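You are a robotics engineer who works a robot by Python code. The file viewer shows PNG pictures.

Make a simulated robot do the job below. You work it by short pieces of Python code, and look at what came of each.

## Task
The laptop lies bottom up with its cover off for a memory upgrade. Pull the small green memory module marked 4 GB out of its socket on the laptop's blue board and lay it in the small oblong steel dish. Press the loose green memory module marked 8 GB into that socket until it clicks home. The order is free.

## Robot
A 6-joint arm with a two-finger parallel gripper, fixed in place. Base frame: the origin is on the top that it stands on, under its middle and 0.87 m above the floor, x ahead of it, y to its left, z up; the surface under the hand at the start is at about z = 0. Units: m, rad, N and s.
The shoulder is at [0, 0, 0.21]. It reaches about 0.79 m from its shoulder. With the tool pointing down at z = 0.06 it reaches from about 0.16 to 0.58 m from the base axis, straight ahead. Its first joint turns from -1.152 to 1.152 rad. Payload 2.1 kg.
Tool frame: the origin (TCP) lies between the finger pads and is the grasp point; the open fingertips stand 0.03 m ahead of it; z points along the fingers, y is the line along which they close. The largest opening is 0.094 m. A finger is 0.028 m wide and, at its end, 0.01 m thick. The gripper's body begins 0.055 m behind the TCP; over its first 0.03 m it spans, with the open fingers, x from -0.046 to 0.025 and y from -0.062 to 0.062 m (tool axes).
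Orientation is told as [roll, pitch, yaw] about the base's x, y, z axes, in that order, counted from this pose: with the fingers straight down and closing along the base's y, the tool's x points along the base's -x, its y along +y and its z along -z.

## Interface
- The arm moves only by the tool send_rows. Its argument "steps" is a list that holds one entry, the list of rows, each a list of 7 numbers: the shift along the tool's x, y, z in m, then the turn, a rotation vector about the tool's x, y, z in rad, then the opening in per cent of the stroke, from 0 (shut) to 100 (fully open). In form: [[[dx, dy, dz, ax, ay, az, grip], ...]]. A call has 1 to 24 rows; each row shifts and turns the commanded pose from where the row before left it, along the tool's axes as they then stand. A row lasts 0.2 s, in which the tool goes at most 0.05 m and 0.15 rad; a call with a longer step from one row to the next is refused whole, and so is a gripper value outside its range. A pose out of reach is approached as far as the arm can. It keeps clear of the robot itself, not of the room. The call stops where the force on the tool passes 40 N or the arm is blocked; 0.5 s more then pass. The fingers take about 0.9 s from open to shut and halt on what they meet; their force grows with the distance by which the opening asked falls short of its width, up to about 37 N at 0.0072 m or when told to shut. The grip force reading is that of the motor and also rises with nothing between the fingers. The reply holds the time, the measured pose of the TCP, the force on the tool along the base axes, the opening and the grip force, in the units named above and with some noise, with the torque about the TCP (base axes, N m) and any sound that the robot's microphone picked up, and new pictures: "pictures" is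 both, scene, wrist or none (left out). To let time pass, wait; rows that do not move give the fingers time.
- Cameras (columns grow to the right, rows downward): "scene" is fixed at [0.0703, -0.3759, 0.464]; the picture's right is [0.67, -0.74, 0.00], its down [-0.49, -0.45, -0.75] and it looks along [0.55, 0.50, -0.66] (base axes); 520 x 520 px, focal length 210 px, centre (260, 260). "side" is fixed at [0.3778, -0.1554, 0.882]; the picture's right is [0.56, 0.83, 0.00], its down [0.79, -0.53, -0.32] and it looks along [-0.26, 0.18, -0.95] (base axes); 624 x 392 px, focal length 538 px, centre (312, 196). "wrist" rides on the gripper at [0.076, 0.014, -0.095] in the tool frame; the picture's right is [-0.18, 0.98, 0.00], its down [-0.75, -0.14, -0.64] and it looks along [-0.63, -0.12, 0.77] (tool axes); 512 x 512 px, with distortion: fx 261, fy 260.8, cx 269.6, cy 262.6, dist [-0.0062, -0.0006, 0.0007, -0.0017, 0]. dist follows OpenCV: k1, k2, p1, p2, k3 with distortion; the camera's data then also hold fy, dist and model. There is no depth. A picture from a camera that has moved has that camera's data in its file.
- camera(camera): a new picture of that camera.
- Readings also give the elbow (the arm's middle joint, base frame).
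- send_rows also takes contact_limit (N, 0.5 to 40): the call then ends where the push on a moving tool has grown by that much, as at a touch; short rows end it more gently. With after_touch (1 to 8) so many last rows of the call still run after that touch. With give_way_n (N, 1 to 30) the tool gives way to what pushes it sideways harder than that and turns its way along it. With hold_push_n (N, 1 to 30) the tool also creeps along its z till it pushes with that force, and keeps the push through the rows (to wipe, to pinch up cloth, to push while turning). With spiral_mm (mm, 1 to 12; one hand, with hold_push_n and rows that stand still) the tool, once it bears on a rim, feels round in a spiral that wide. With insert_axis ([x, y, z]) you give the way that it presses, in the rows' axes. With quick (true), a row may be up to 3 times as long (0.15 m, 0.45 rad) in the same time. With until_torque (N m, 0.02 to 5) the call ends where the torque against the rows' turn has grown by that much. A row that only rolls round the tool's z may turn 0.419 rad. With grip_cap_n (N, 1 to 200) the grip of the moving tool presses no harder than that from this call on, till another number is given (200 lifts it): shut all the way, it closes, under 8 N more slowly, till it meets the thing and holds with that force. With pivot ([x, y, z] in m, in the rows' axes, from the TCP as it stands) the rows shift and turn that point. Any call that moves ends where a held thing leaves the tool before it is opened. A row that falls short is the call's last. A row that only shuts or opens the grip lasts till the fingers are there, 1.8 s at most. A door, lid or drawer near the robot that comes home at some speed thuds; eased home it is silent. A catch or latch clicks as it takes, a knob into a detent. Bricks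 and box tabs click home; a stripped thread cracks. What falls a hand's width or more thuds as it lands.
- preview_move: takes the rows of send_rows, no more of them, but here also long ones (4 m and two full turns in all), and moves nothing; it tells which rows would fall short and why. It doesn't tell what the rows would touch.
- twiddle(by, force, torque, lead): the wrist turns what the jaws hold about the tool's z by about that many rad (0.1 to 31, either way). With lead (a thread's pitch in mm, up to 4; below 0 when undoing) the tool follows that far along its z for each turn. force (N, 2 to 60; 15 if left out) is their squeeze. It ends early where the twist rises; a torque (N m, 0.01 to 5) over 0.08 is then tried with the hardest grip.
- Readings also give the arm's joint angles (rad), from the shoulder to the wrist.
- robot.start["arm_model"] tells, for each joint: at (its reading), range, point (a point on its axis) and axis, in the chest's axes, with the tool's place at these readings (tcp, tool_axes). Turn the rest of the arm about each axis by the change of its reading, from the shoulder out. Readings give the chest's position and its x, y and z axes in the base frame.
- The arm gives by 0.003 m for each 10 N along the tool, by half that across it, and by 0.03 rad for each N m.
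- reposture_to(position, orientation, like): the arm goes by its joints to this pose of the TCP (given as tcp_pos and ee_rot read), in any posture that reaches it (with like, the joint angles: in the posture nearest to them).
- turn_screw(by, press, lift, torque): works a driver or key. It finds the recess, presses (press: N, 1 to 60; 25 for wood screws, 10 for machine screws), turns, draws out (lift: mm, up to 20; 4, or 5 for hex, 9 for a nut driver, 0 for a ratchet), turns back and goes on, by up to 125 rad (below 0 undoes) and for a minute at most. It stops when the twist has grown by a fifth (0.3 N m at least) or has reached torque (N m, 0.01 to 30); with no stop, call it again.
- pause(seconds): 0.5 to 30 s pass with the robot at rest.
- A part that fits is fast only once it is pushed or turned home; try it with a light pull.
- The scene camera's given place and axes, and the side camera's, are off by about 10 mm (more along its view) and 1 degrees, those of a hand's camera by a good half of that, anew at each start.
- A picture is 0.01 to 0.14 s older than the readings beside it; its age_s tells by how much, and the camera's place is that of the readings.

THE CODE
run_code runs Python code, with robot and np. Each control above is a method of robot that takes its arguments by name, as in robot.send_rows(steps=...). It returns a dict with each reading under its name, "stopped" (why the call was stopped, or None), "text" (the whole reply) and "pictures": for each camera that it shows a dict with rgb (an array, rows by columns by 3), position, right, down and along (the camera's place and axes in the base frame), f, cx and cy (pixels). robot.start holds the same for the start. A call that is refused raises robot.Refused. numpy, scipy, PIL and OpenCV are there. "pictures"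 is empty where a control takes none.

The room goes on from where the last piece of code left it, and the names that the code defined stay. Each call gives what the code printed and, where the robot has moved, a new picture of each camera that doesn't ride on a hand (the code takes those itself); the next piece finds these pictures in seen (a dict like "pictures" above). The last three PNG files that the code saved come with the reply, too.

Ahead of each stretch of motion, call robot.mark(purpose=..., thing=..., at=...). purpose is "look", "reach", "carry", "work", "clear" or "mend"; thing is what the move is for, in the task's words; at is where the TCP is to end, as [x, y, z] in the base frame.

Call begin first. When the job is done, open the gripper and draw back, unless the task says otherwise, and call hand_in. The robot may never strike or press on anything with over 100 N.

Request:
begin()

```text
The code runs in /workdir/runs/start0.
t: 0.0
tcp_pos: [0.2801, -0.099, 0.3101]
ee_rot: [0.001, 0.001, 0.0]
force: [-0.1, -0.1, 0.3]
wrist_torque: [0.03, -0.03, 0.01]
grip_width: 0.0939
grasp_force: 0.0
joint angles: [0.339, -0.194, 0.0, 1.37, 0.0, 1.571, -0.339]
elbow: [-0.0459, 0.0156, 0.4567]
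chest position: [-0.0003, 0.0012, 0.2105]
chest axes: [[1.0, -0.0004, 0.0], [0.0004, 1.0, 0.0], [0.0, 0.0, 1.0]]
at 0 s; pictures: scene, side
```

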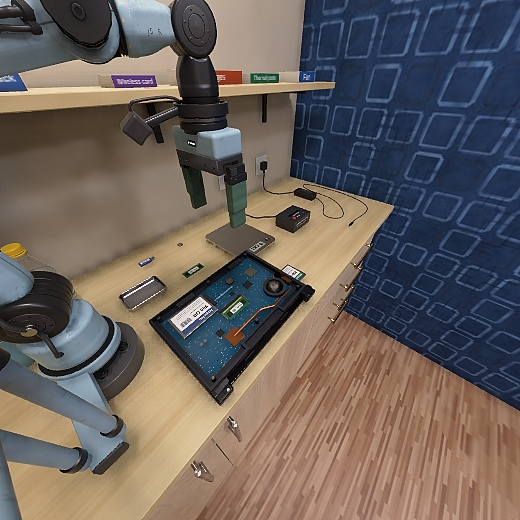

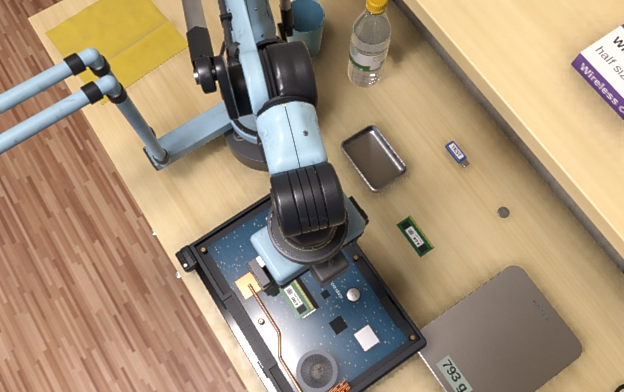

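```python
from PIL import Image
import cv2
print(robot.start.keys())
print(robot.start['arm_model'])
r=robot.camera(camera='wrist')
print(r['text'])
w=r['pictures']['wrist']
print({k:v for k,v in w.items() if k!='rgb'})
def save(p,name,box=None,s=2):
    im=Image.fromarray(p['rgb'])
    if box: im=im.crop(box)
    im=im.resize((int(im.width*s),int(im.height*s)),Image.LANCZOS); im.save(name)
w0=w
save(w,'w.png')
S0=robot.start['pictures']
save(S0['side'],'side.png',(170,110,540,392),3.5)
save(S0['scene'],'scene.png',(100,220,340,420),5)
print({k:v for k,v in S0['side'].items() if k!='rgb'})
```

```text
dict_keys(['stopped', 'text', 't', 'tcp_pos', 'ee_rot', 'force', 'wrist_torque', 'grip_width', 'grasp_force', 'joint angles', 'elbow', 'chest position', 'chest axes', 'pictures', 'arm_model'])
{'at': [0.33859, -0.19426, 0.0, 1.37008, 0.0, 1.57045, -0.33824], 'range': [[-1.11701, 1.11701], [-0.90757, 1.46608], [0.0, 0.0], [0.48869, 2.9147], [-2.86234, 2.86234], [-2.00713, 2.00713], [-3.00197, 3.00197]], 'point': [[0.0, 0.0, -0.11], [0.0, 0.0, 0.0], [-0.0137, 0.0048, 0.0736], [-0.0455, 0.016, 0.2453], [0.1856, -0.0653, 0.2951], [0.2799, -0.0986, 0.2951], [0.2799, -0.0986, 0.2341]], 'axis': [[0.0, 0.0, -1.0], [0.0, 0.0, 0.0], [0.0, 0.0, 0.0], [0.0, 0.0, 0.0], [0.9432, -0.3322, 0.0], [0.3322, 0.9432, 0.0001], [0.0004, -0.0001, -1.0]], 'slides': [False, False, False, False, False, False, False], 'tcp': [0.28, -0.0986, 0.0991], 'tool_axes': [[-1.0, 0.0004, -0.0004], [0.0004, 1.0, -0.0001], [0.0004, -0.0001, -1.0]]}
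taken
{'position': array([ 0.2028, -0.0835,  0.4034]), 'right': array([ 1.836e-01,  9.830e-01, -5.000e-04]), 'down': array([ 0.7527, -0.1402,  0.6433]), 'along': array([ 0.6323, -0.1185, -0.7657]), 'f': 261.0, 'cx': 269.6, 'cy': 262.6, 'fy': 260.8, 'dist': array([-0.0062, -0.0006,  0.0007, -0.0017,  0.    ]), 'model': 'radial', 'age_s': 0.039}
{'position': array([ 0.3778, -0.1554,  0.882 ]), 'right': array([0.5572, 0.8304, 0.    ]), 'down': array([ 0.7878, -0.5286, -0.3162]), 'along': array([-0.2626,  0.1762, -0.9487]), 'f': 538.5, 'cx': 312.0, 'cy': 196.0, 'age_s': 0.109}
at 0 s; pictures: w.png, side.png, scene.png
```

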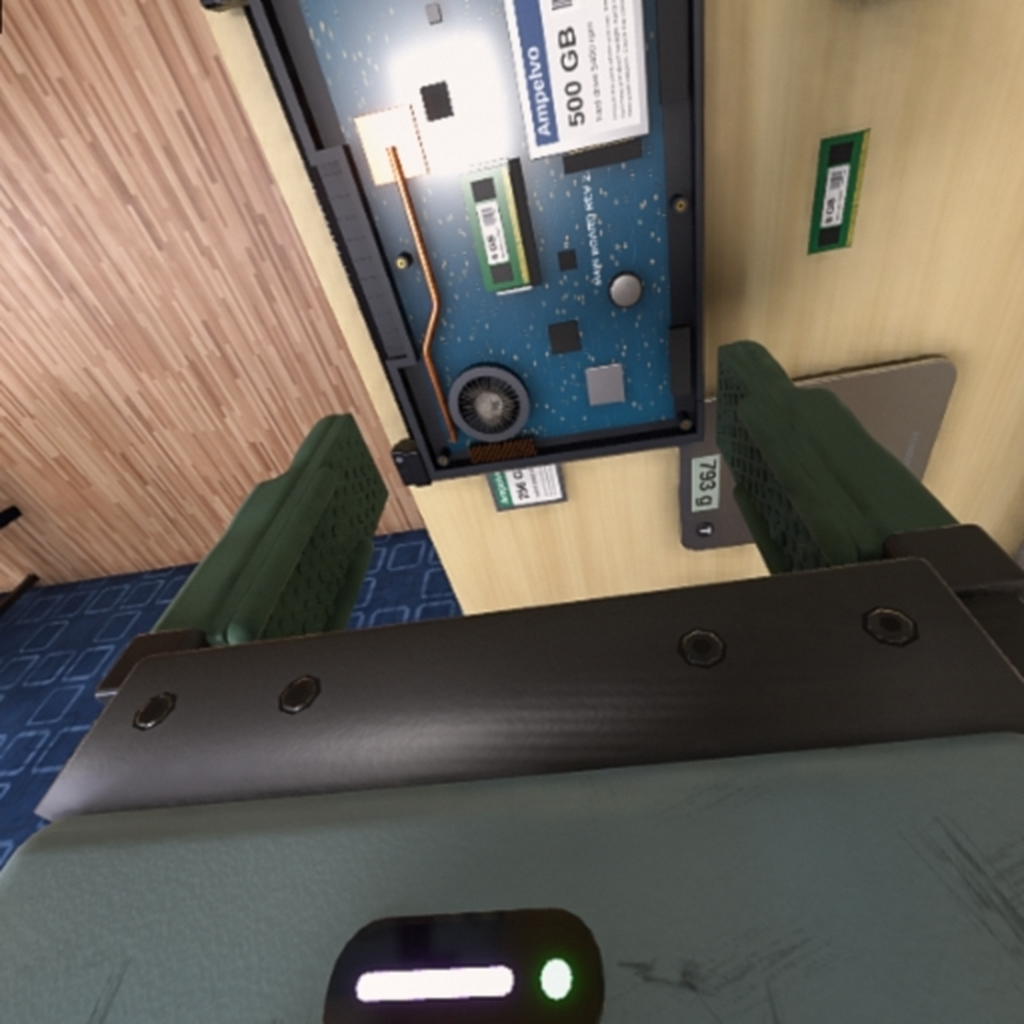

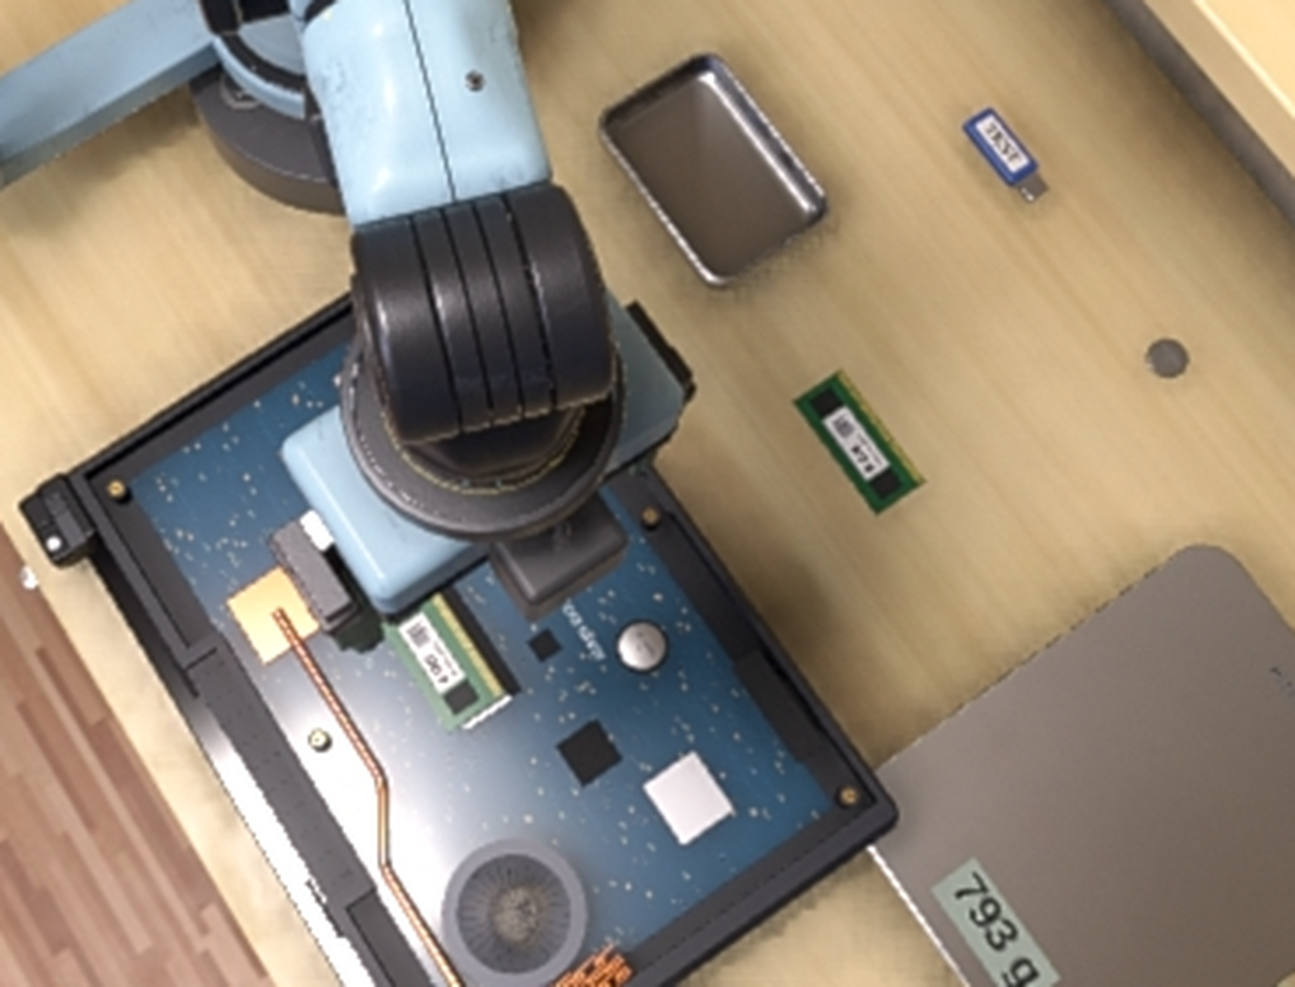

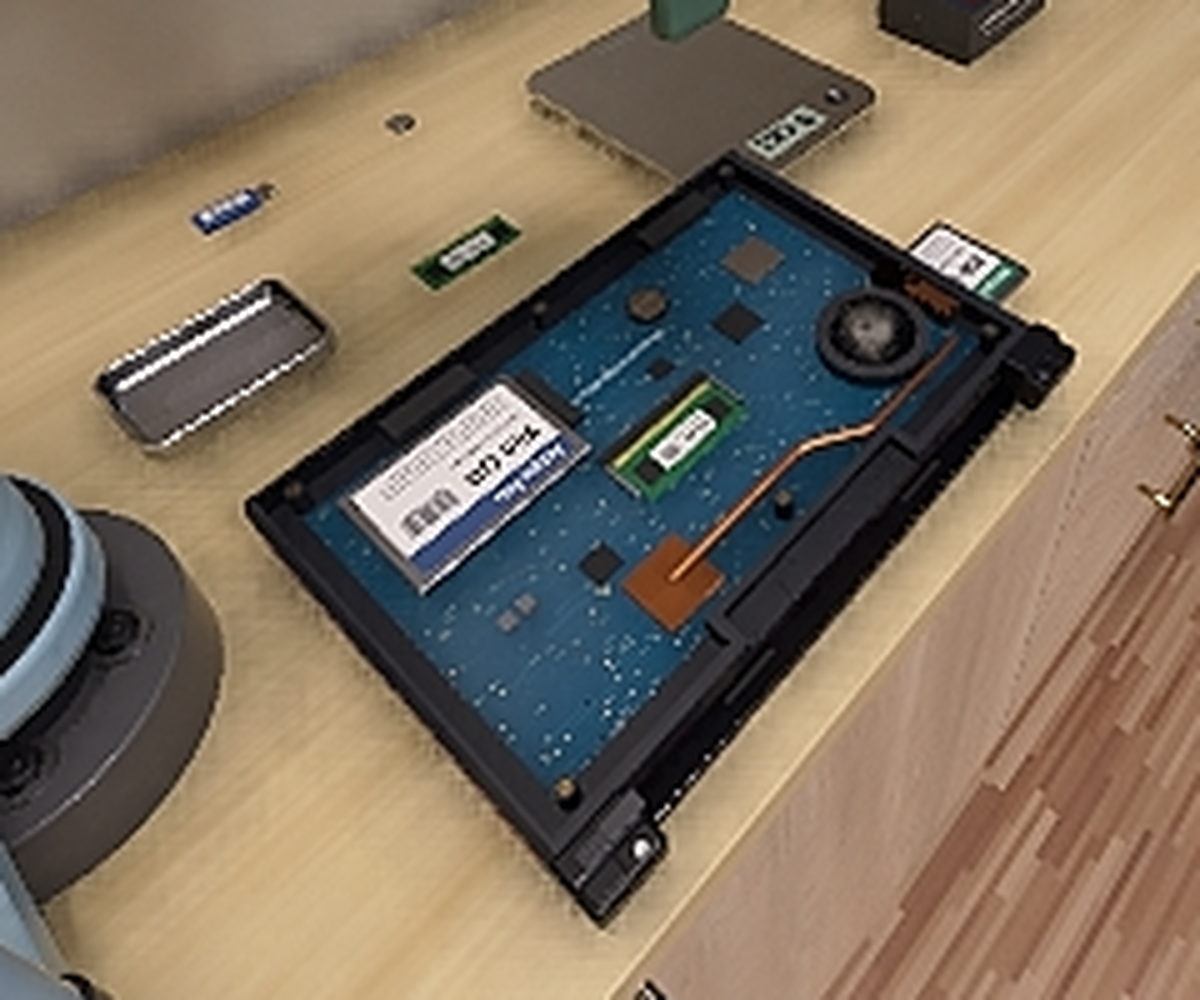

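```python
def avg(cam,n=6):
    ps=[robot.camera(camera=cam)['pictures'][cam] for i in range(n)]
    p=dict(ps[-1]); p['rgb']=np.clip(np.mean([q['rgb'].astype(float) for q in ps],0)+.5,0,255).astype(np.uint8)
    for k in ('position','right','down','along'): p[k]=np.mean([q[k] for q in ps],0)
    return p
W0=avg('wrist'); SI0=avg('side'); SC0=avg('scene')
from PIL import ImageDraw
def zoom(p,name,box,s=10,step=10,pts=None):
    im=Image.fromarray(p['rgb']).crop(box)
    im=im.resize((int(im.width*s),int(im.height*s)),Image.BICUBIC)
    d=ImageDraw.Draw(im)
    for x in range((box[0]//step+1)*step,box[2],step):
        X=(x-box[0]+.5)*s; d.line([X,0,X,10],fill=(255,255,0)); d.text((X+2,10),str(x),fill=(255,0,0))
    for y in range((box[1]//step+1)*step,box[3],step):
        Y=(y-box[1]+.5)*s; d.line([0,Y,10,Y],fill=(255,255,0)); d.text((12,Y-4),str(y),fill=(255,0,0))
    if pts is not None:
        for (x,y) in pts:
            X=(x-box[0]+.5)*s;Y=(y-box[1]+.5)*s
            d.line([X-5,Y,X+5,Y],fill=(255,0,255)); d.line([X,Y-5,X,Y+5],fill=(255,0,255))
    im.save(name)
zoom(W0,'a.png',(210,65,300,160),10)
zoom(SI0,'b.png',(265,265,335,330),14)
zoom(SC0,'c.png',(210,285,260,330),20)
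```

```text
at 0 s; pictures: a.png, b.png, c.png
```

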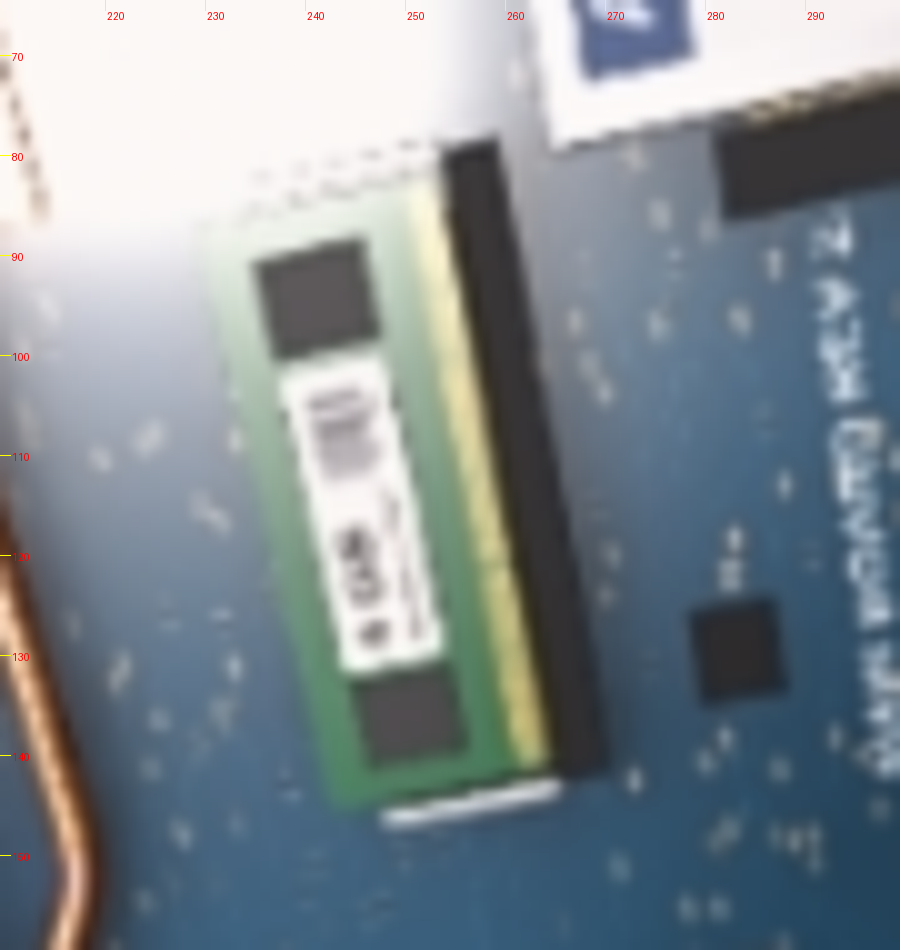

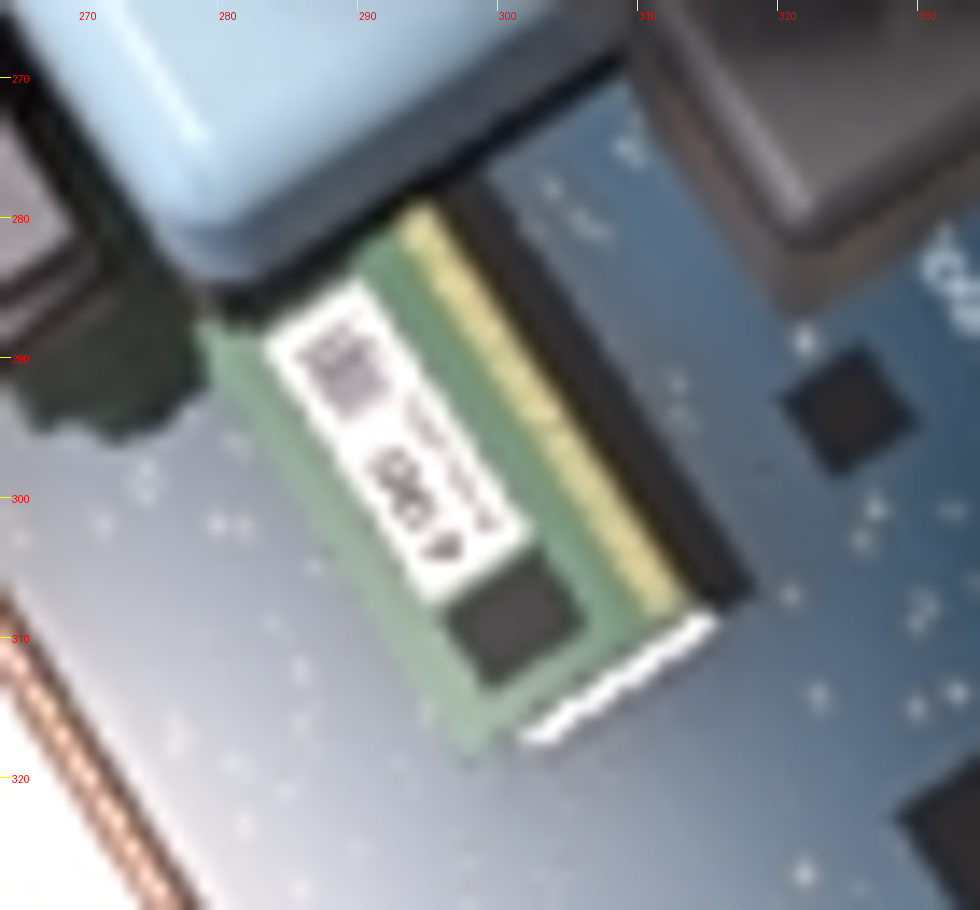

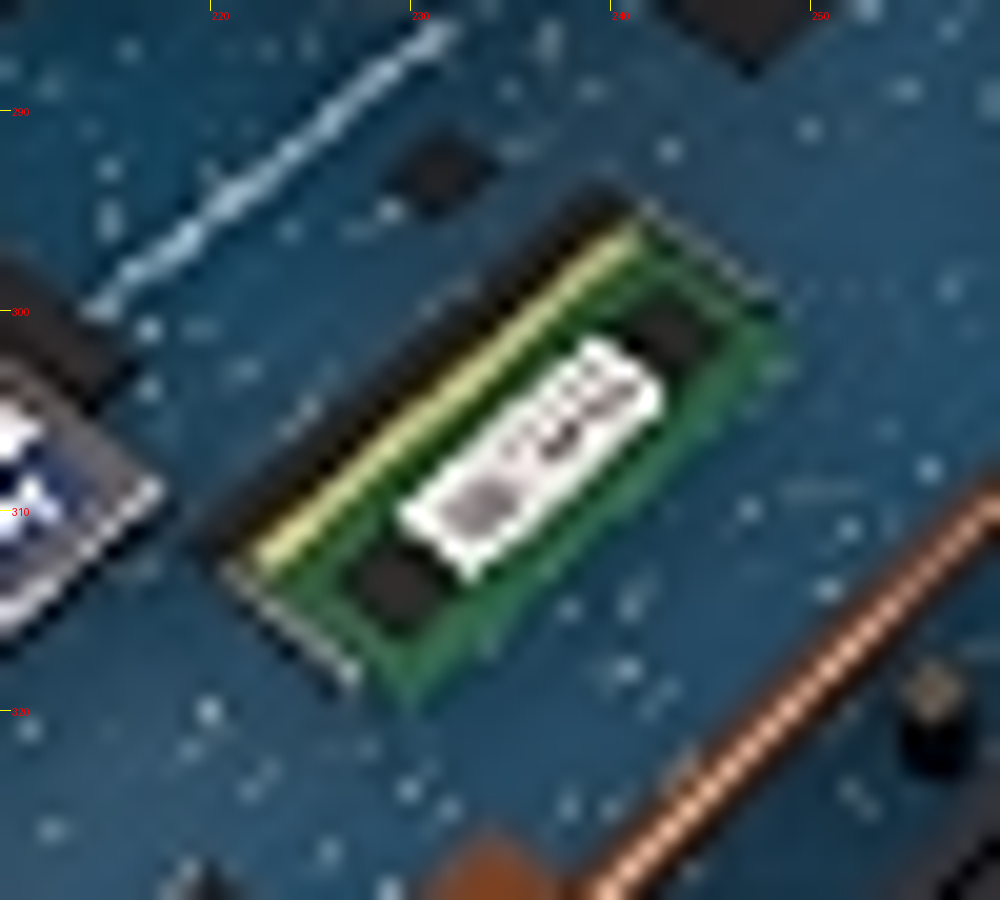

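```python
zoom(W0,'a.png',(385,50,455,140),10)
zoom(SI0,'b.png',(385,205,445,265),16)
zoom(SC0,'c.png',(170,250,215,290),20)
def ray(p,u,v):
    fx=p['f']; fy=p.get('fy',fx)
    if 'dist' in p:
        K=np.array([[fx,0,p['cx']],[0,fy,p['cy']],[0,0,1]])
        x,y=cv2.undistortPoints(np.array([[[u,v]]],float),K,np.array(p['dist'],float))[0,0]
    else: x=(u-p['cx'])/fx; y=(v-p['cy'])/fy
    d=np.array(p['right'])*x+np.array(p['down'])*y+np.array(p['along'])
    return np.array(p['position']),d/np.linalg.norm(d)
def onz(p,u,v,z):
    o,d=ray(p,u,v); return o+d*(z-o[2])/d[2]
def tri(obs):
    A=np.zeros((3,3));b=np.zeros(3); R=[]
    for p,u,v in obs:
        o,d=ray(p,u,v); M=np.eye(3)-np.outer(d,d); A+=M;b+=M@o; R.append((o,M))
    X=np.linalg.solve(A,b)
    return X,[np.linalg.norm(M@(X-o)) for o,M in R]
def proj(p,X):
    X=np.atleast_2d(X); d=X-np.array(p['position'])
    c=np.stack([d@np.array(p['right']),d@np.array(p['down']),d@np.array(p['along'])],1)
    fx=p['f']; fy=p.get('fy',fx)
    K=np.array([[fx,0,p['cx']],[0,fy,p['cy']],[0,0,1]])
    return cv2.projectPoints(c,np.zeros(3),np.zeros(3),K,np.array(p.get('dist',np.zeros(5)),float))[0][:,0]
np.set_printoptions(precision=4,suppress=True)
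# label corners of 4GB
L=[((237.3,101),(283.5,289.3),(232.8,313.7)),((247.7,99.5),(290,284.3),(229.2,310.2)),((254,130),(302.5,302.5),(239.3,301)),((243.5,132),(295.3,308),(243,304.5))]
for a,b,c in L:
    print(tri([(W0,*a),(SI0,*b),(SC0,*c)]), tri([(W0,*a),(SC0,*c)])[0])
print('chip',tri([(W0,283.3,129.5),(SI0,325,293.7),(SC0,231.4,293.2)]))
```

```text
(array([ 0.246 , -0.1272,  0.0288]), [np.float64(0.005776776319772596), np.float64(0.006365376599046207), np.float64(0.0023817779814515622)]) [ 0.2455 -0.1312  0.0313]
(array([ 0.246 , -0.1143,  0.0308]), [np.float64(0.005776613816059647), np.float64(0.006228981492141), np.float64(0.0023919961067231607)]) [ 0.2459 -0.1181  0.0327]
(array([ 0.2807, -0.1139,  0.0335]), [np.float64(0.005760148712173025), np.float64(0.006343574826252114), np.float64(0.002405240887641739)]) [ 0.28   -0.1179  0.036 ]
(array([ 0.2808, -0.1278,  0.0318]), [np.float64(0.006041982485940221), np.float64(0.006340525076218423), np.float64(0.002731376800784785)]) [ 0.2798 -0.1318  0.0348]
chip (array([ 0.2882, -0.0761,  0.0265]), [np.float64(0.006288252506790051), np.float64(0.0059880055582207355), np.float64(0.0025492161396171308)])
at 0 s; pictures: a.png, b.png, c.png
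```

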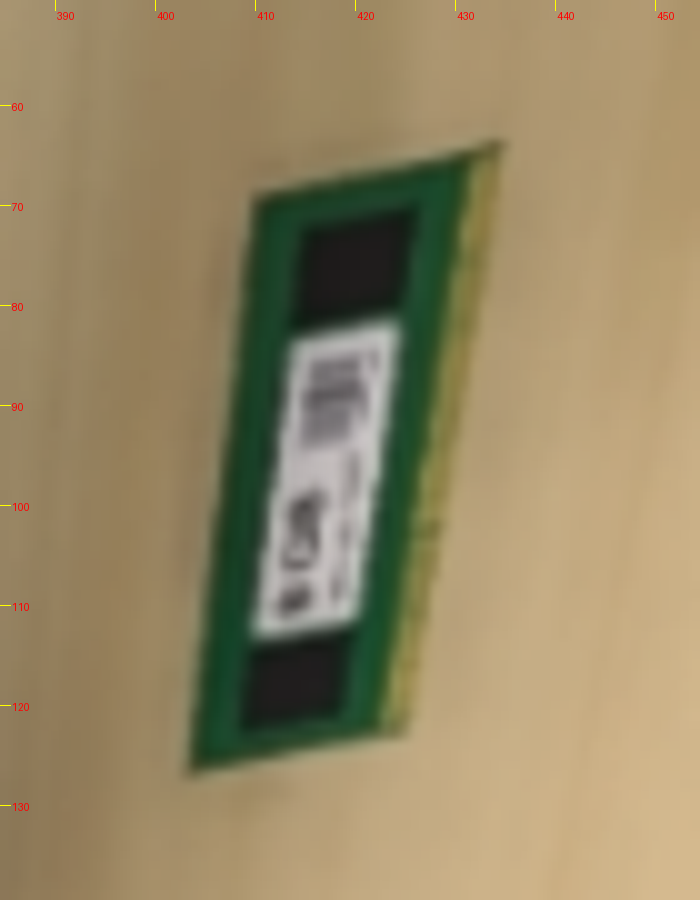

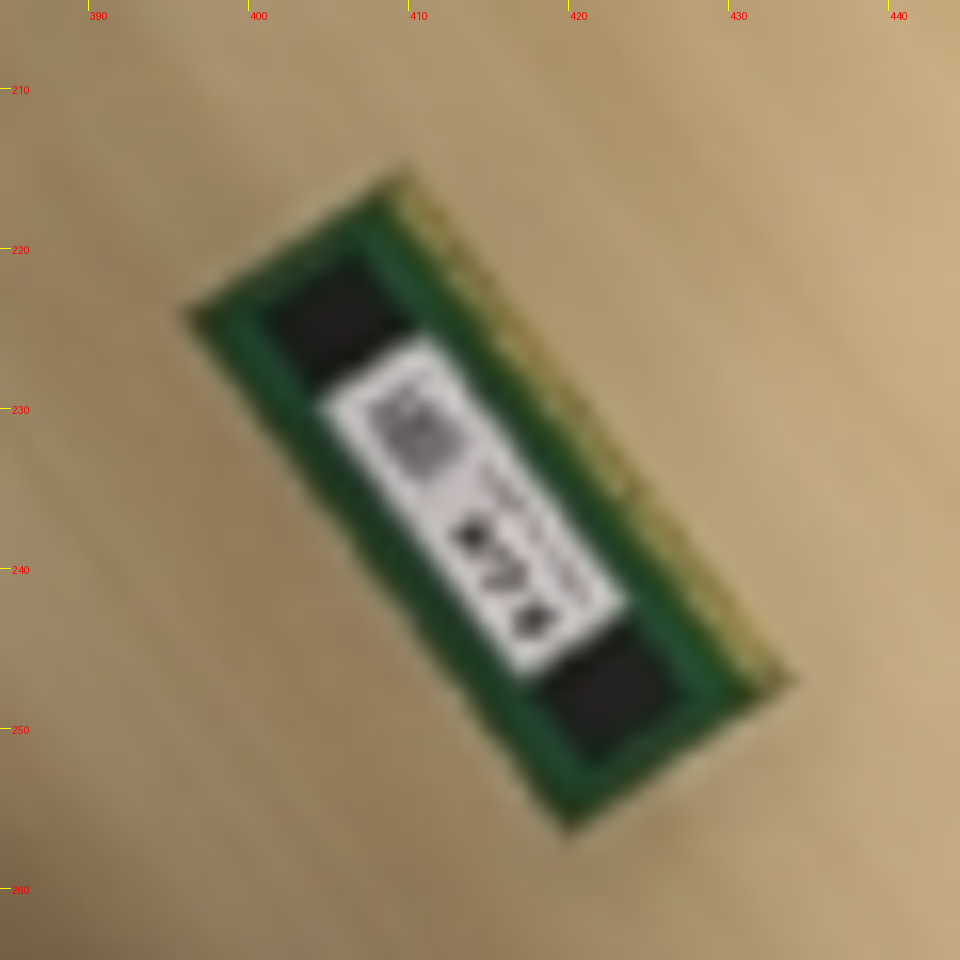

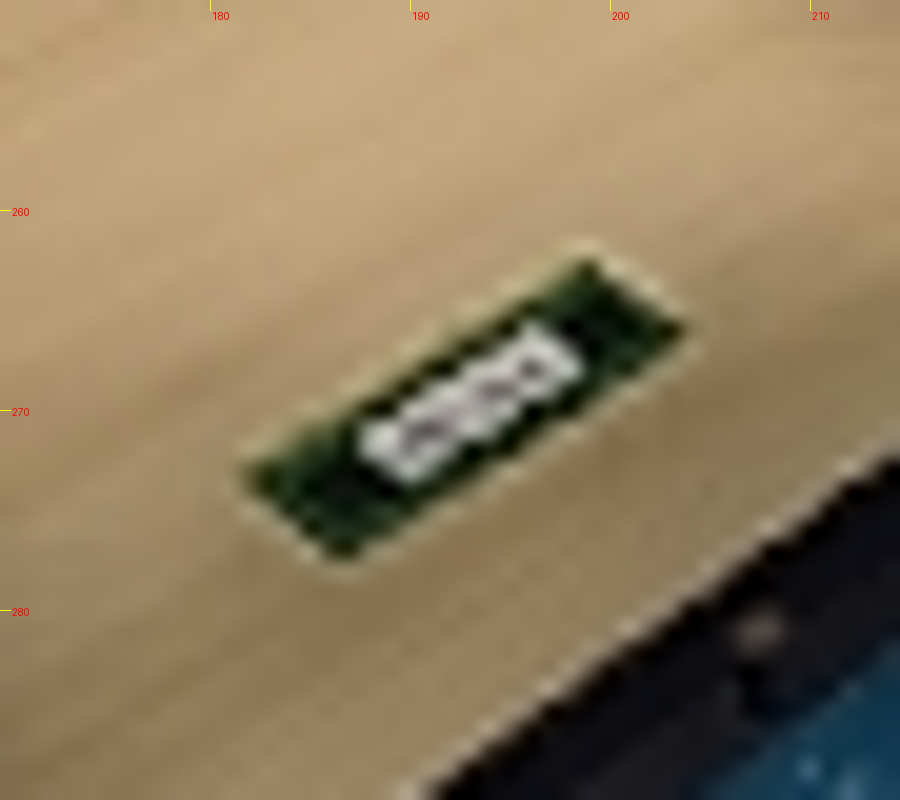

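```python
C8=[((409.7,69),(395.5,224),(186.3,278)),((435.3,63.4),(409.7,214.7),(180.5,272.5)),((425,123),(434.5,247),(198,261.5)),((403,127),(420,257),(204.3,265.8))]
for a,b,c in C8:
    print(tri([(W0,*a),(SI0,*b),(SC0,*c)])[0], onz(W0,*a,0.003), onz(SI0,*b,0.003), onz(SC0,*c,0.003))
for z in (0.02,0.03):
    print(z)
    for n,a in dict(c1=(229.3,86.8),c2=(253,82),c3=(264.5,141),c4=(242.5,145.3),bar1=(253.7,79),bar2=(259.3,78),bar3=(270.3,142),clip1=(247.7,146.5),clip2=(265.5,143.3)).items(): print(n,onz(W0,*a,z))
for a in [(341,146),(373,123),(408,168),(375,193)]: print('dish',onz(SI0,*a,0.015))
for a in [(118.5,297),(155,275),(168,288),(130,311)]: print('dish',onz(SC0,*a,0.015))
zoom(SI0,'b.png',(325,110,425,210),10)
zoom(SC0,'c.png',(105,260,185,325),12)
zoom(W0,'a.png',(100,0,460,330),3,20)
```

```text
[ 0.2541  0.097  -0.0128] [0.2567 0.0834 0.003 ] [0.2546 0.0973 0.003 ] [0.2447 0.0835 0.003 ]
[ 0.254   0.1272 -0.0096] [0.2564 0.1137 0.003 ] [0.2549 0.1272 0.003 ] [0.2458 0.1172 0.003 ]
[ 0.3223  0.1263 -0.0066] [0.3238 0.1135 0.003 ] [0.3228 0.1276 0.003 ] [0.3126 0.1197 0.003 ]
[ 0.3228  0.0952 -0.0068] [0.3237 0.084  0.003 ] [0.3228 0.0971 0.003 ] [0.314  0.0875 0.003 ]
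0.02
c1 [ 0.233  -0.1394  0.02  ]
c2 [ 0.2335 -0.1097  0.02  ]
c3 [ 0.3024 -0.1093  0.02  ]
c4 [ 0.3023 -0.1406  0.02  ]
bar1 [ 0.2307 -0.1082  0.02  ]
bar2 [ 0.231  -0.1013  0.02  ]
bar3 [ 0.3051 -0.1017  0.02  ]
clip1 [ 0.3052 -0.1339  0.02  ]
clip2 [ 0.3056 -0.1086  0.02  ]
0.03
c1 [ 0.2322 -0.1379  0.03  ]
c2 [ 0.2327 -0.109   0.03  ]
c3 [ 0.2998 -0.1087  0.03  ]
c4 [ 0.2997 -0.1391  0.03  ]
bar1 [ 0.23   -0.1076  0.03  ]
bar2 [ 0.2302 -0.1009  0.03  ]
bar3 [ 0.3025 -0.1012  0.03  ]
clip1 [ 0.3026 -0.1325  0.03  ]
clip2 [ 0.3029 -0.1079  0.03  ]
dish [0.0895 0.0992 0.015 ]
dish [0.0847 0.1719 0.015 ]
dish [0.1879 0.1717 0.015 ]
dish [0.193  0.0976 0.015 ]
dish [0.0778 0.1457 0.015 ]
dish [0.1842 0.1514 0.015 ]
dish [0.1839 0.0761 0.015 ]
dish [0.0796 0.0775 0.015 ]
at 0 s; pictures: b.png, c.png, a.png
```

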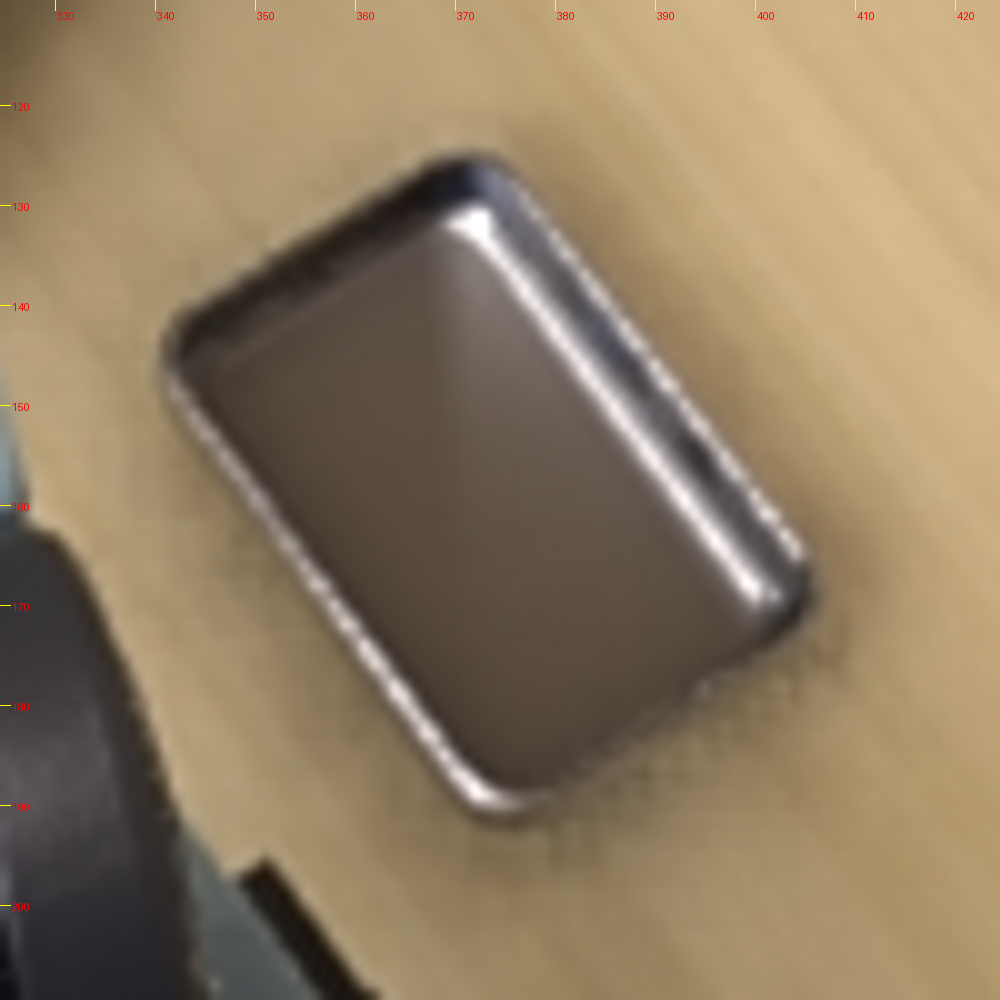

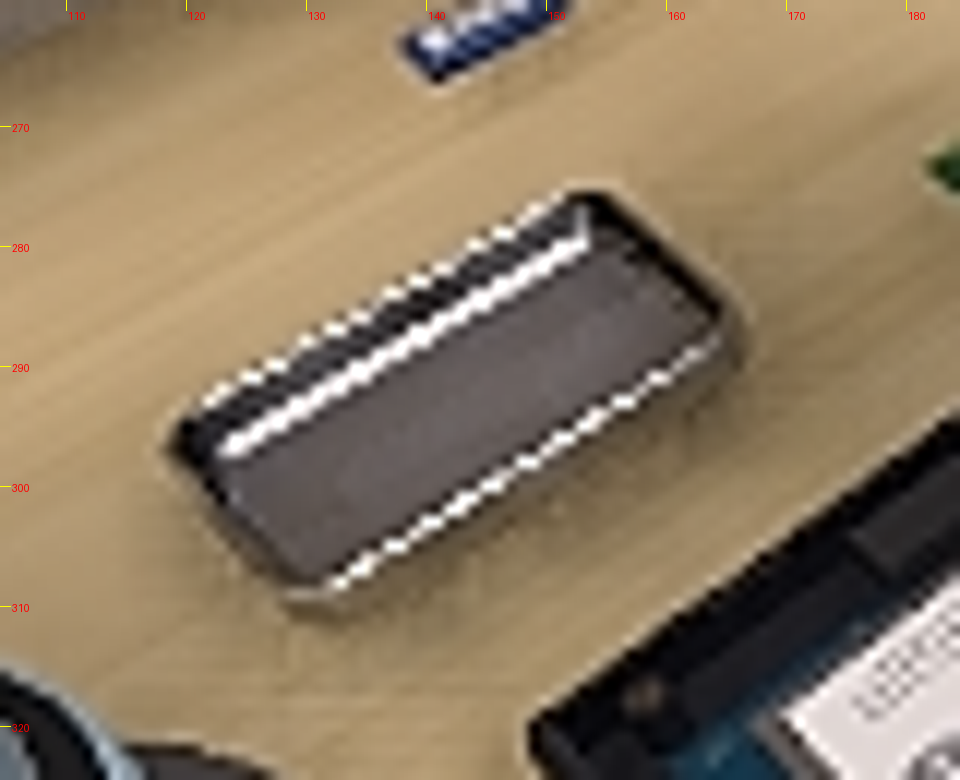

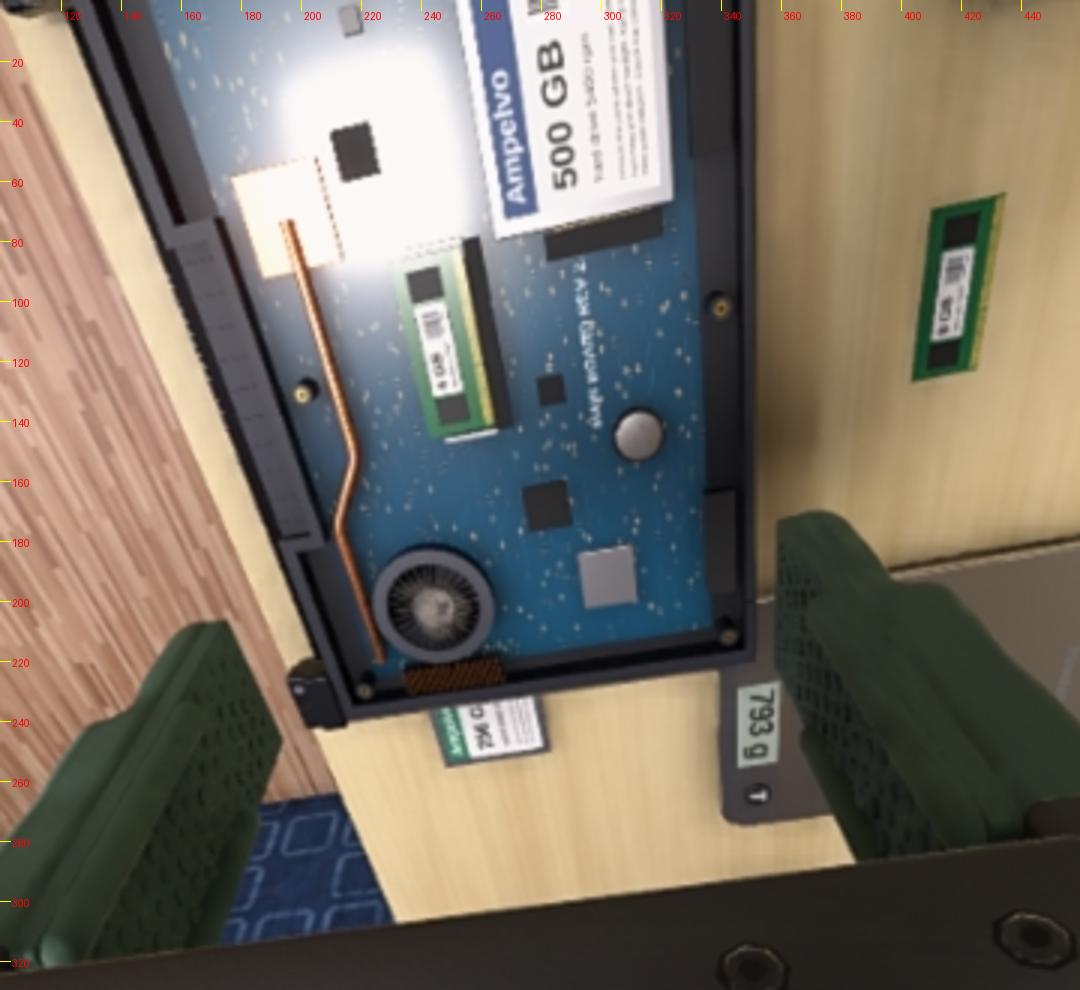

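```python
from scipy.spatial.transform import Rotation as Rot
R0=np.diag([-1.,1,-1])
def Rof(rpy): return Rot.from_euler('xyz',rpy).as_matrix()@R0
state={'p':np.array(robot.start['tcp_pos'],float),'R':Rof([0,0,0]),'g':100.,'last':robot.start}
def g_of(w): return float(np.clip(w/0.094*100,0,100))
def rows_for(poses,p=None,R=None):
    p=state['p'].copy() if p is None else p; R=state['R'].copy() if R is None else R
    rows=[]
    for (q,Q,g) in poses:
        d=R.T@(q-p); a=Rot.from_matrix(R.T@Q).as_rotvec()
        rows.append([*map(float,d),*map(float,a),float(g)]); p,R=q,Q
    return rows
def line(q,rpy=None,g=None,n=None,v=0.03,ease=True):
    p,R,g0=state['p'],state['R'],state['g']; q=np.array(q,float)
    Q=R if rpy is None else Rof(rpy); g=g0 if g is None else g
    rv=Rot.from_matrix(R.T@Q).as_rotvec()
    if n is None: n=int(max(1,np.ceil(np.linalg.norm(q-p)/v),np.ceil(np.linalg.norm(rv)/0.09)))
    out=[]
    for i in range(1,n+1):
        s=i/n; e=(s*s*(3-2*s)) if ease else s
        out.append((p+(q-p)*e,R@Rot.from_rotvec(rv*e).as_matrix(),g0+(g-g0)*s))
    return out
def brief(r):
    print({k:r.get(k) for k in ('t','tcp_pos','ee_rot','force','wrist_torque','grip_width','grasp_force','stopped')})
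def run(poses,verbose=False,**kw):
    r=robot.send_rows(steps=[rows_for(poses)],**kw)
    state['p'],state['R'],state['g']=poses[-1][0].copy(),poses[-1][1].copy(),poses[-1][2]; state['last']=r
    if verbose: print(r['text'])
    else: brief(r)
    return r
robot.mark(purpose='reach',thing='memory module marked 4 GB',at=[0.266,-0.124,0.115])
r=run(line([0.266,-0.124,0.115],[0,0,0],90,n=8),verbose=True)
W1=avg('wrist'); W1['r']=r; W0['r']=robot.start
print({k:v for k,v in W1.items() if k not in('rgb','r')})
save(W1,'w.png')
```

```text
t: 2.1
tcp_pos: [0.2657, -0.1255, 0.1137]
ee_rot: [0.003, -0.001, 0.0]
force: [1.0, 0.0, -0.1]
wrist_torque: [0.0, -0.03, -0.01]
grip_width: 0.0849
grasp_force: 0.1
joint angles: [0.44, -0.033, 0.0, 2.213, 0.003, 1.571, -0.44]
elbow: [-0.0072, 0.0048, 0.4595]
joints allow a turn about the tool's z of: [3.316, -2.443]
chest position: [-0.0003, 0.0012, 0.2105]
chest axes: [[1.0, 0.0, 0.0], [0.0, 1.0, 0.0], [0.0, 0.0, 1.0]]
{'position': array([ 0.1872, -0.1103,  0.2092]), 'right': array([0.184, 0.983, 0.004]), 'down': array([ 0.7518, -0.1433,  0.6437]), 'along': array([ 0.6332, -0.1154, -0.7653]), 'f': 261.0, 'cx': 269.6, 'cy': 262.6, 'fy': 260.8, 'dist': array([-0.0062, -0.0006,  0.0007, -0.0017,  0.    ]), 'model': 'radial', 'age_s': 0.048}
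at 2 s; pictures: scene, side, w.png
```

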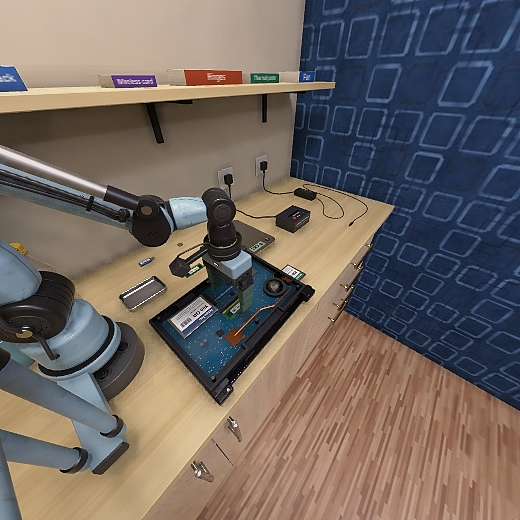

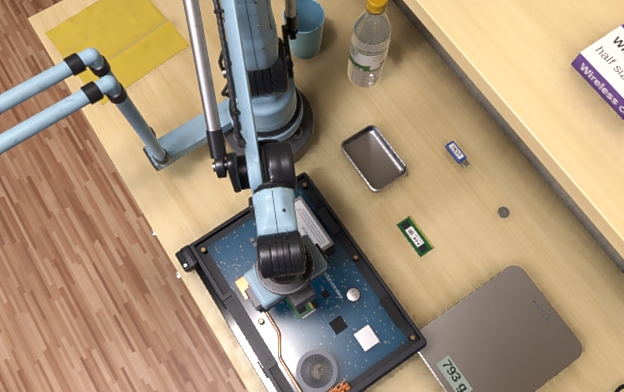

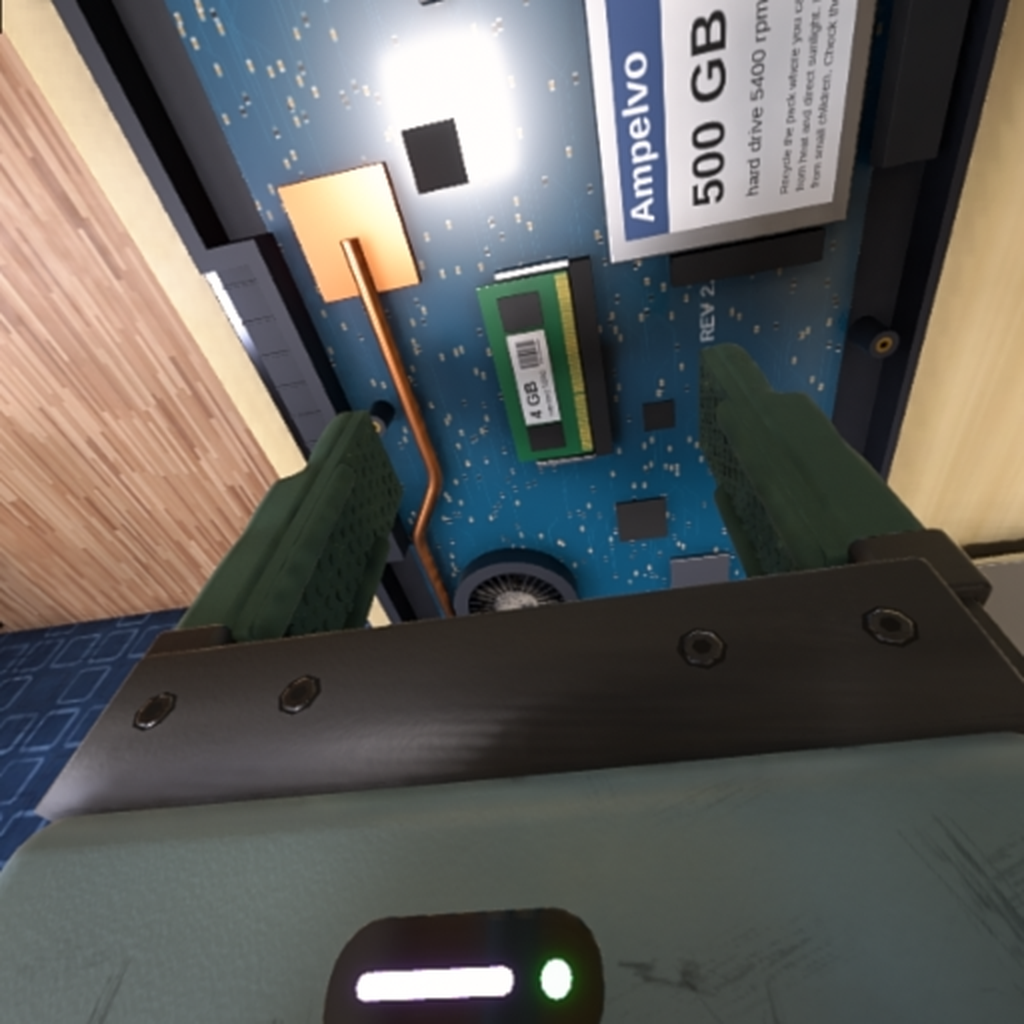

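```python
zoom(W1,'a.png',(225,115,325,245),8)
p=dict(W1); p['rgb']=(255*(W1['rgb']/255.)**0.55).astype(np.uint8)
zoom(p,'b.png',(232,120,307,165),14)
zoom(p,'c.png',(245,200,320,245),14)
```

```text
at 2 s; pictures: a.png, b.png, c.png
```

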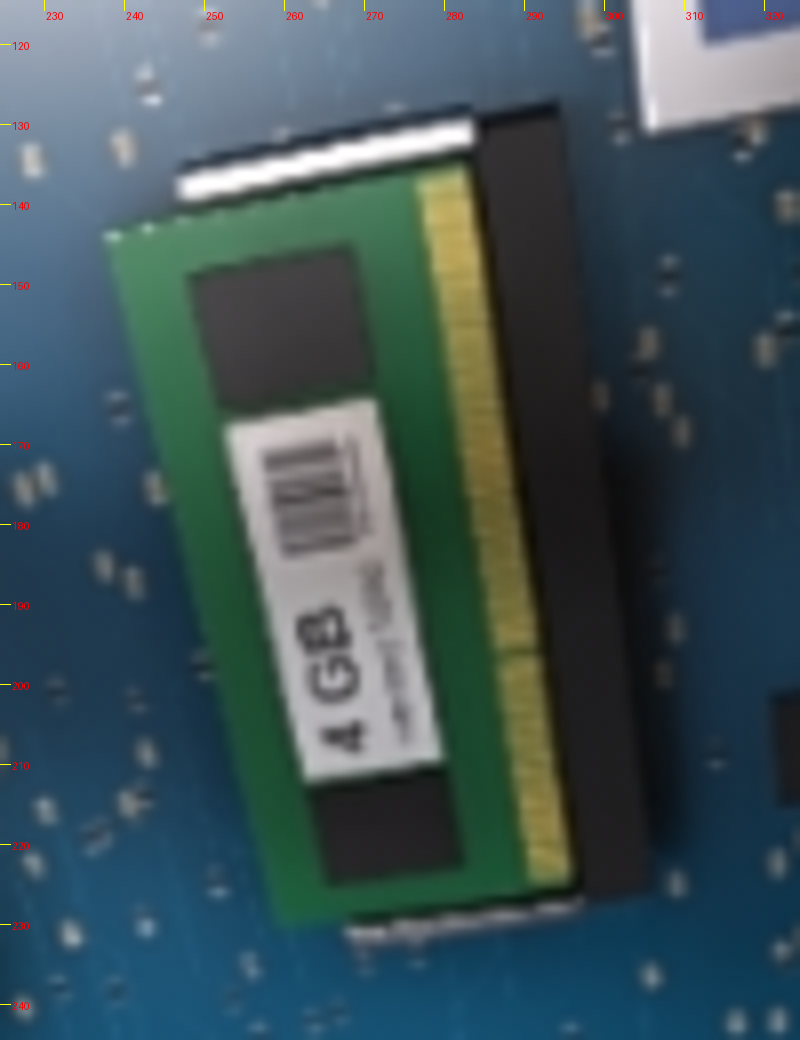

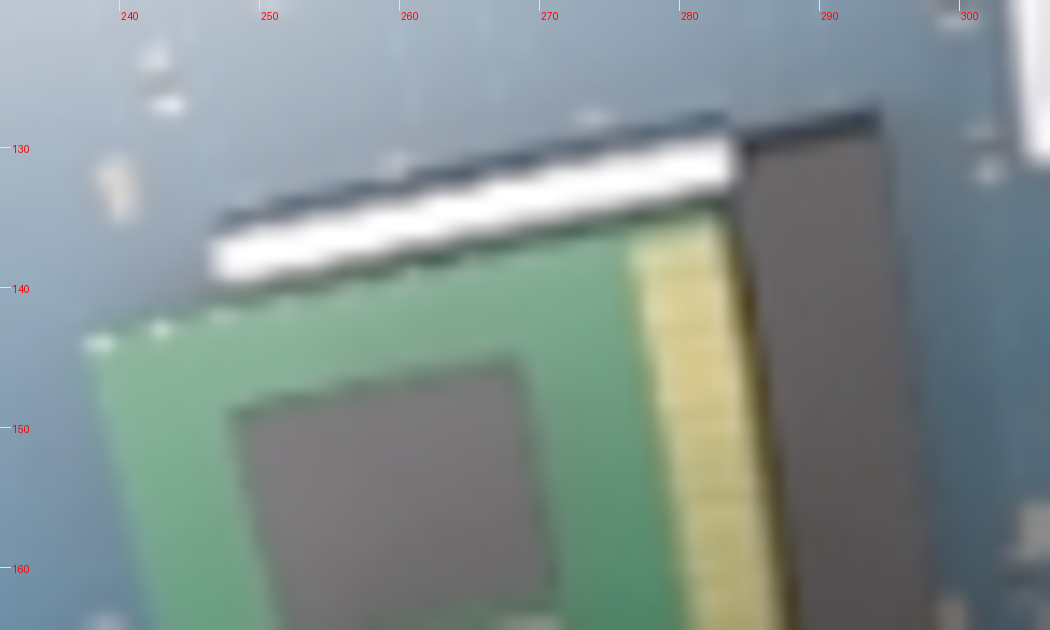

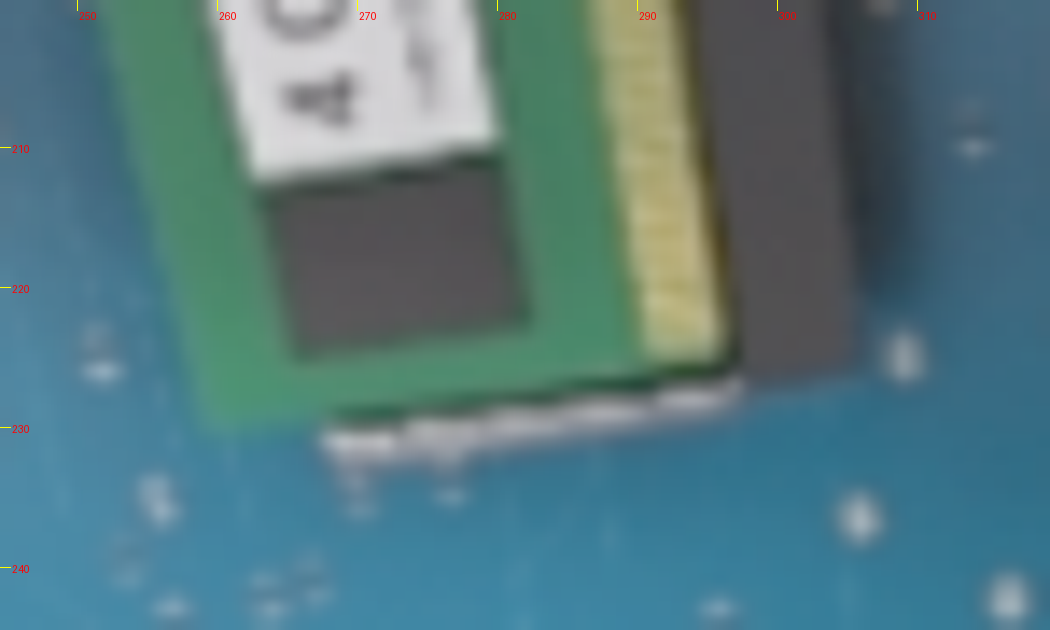

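```python
def rect(p,x0,x1,y0,y1,z,res=0.0001):
    xs=np.arange(x0,x1,res); ys=np.arange(y0,y1,res)
    Y,X=np.meshgrid(ys,xs)
    uv=proj(p,np.stack([X.ravel(),Y.ravel(),np.full(X.size,z)],1)).astype(np.float32).reshape(*X.shape,2)
    return cv2.remap(p['rgb'],uv[...,0],uv[...,1],cv2.INTER_CUBIC)
def rectim(ps,name,x0,x1,y0,y1,z,res=0.0001,step=0.01,gam=0.7):
    ims=[]
    for i,p in enumerate(ps):
        a=rect(p,x0,x1,y0,y1,z[i] if np.ndim(z) else z,res); a=(255*(a/255.)**gam).astype(np.uint8)
        im=Image.fromarray(a); d=ImageDraw.Draw(im)
        for x in np.arange(np.ceil(x0/step)*step,x1,step):
            r_=(x-x0)/res; d.line([0,r_,10,r_],fill=(255,0,0)); d.text((12,r_-4),'%.3f'%x,fill=(255,0,0))
        for y in np.arange(np.ceil(y0/step)*step,y1,step):
            c=(y-y0)/res; d.line([c,0,c,10],fill=(255,0,0)); d.text((c-14,12),'%.3f'%y,fill=(255,0,0))
        ims.append(np.array(im))
    Image.fromarray(np.hstack(ims)).save(name)
rectim([W0,W1,SC0],'a.png',0.215,0.315,-0.15,-0.095,0.028)
zoom(W1,'b.png',(90,190,220,330),7)
zoom(W1,'c.png',(335,160,465,300),7)
for n,a in dict(c1=(237.5,143.3),c2=(283,134.7),c3=(296.5,225.7),c4=(259.3,230.6)).items(): print(n,onz(W1,*a,0.028))
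```

```text
c1 [ 0.2326 -0.1394  0.028 ]
c2 [ 0.2329 -0.1093  0.028 ]
c3 [ 0.3027 -0.109   0.028 ]
c4 [ 0.3017 -0.1396  0.028 ]
at 2 s; pictures: a.png, b.png, c.png
```

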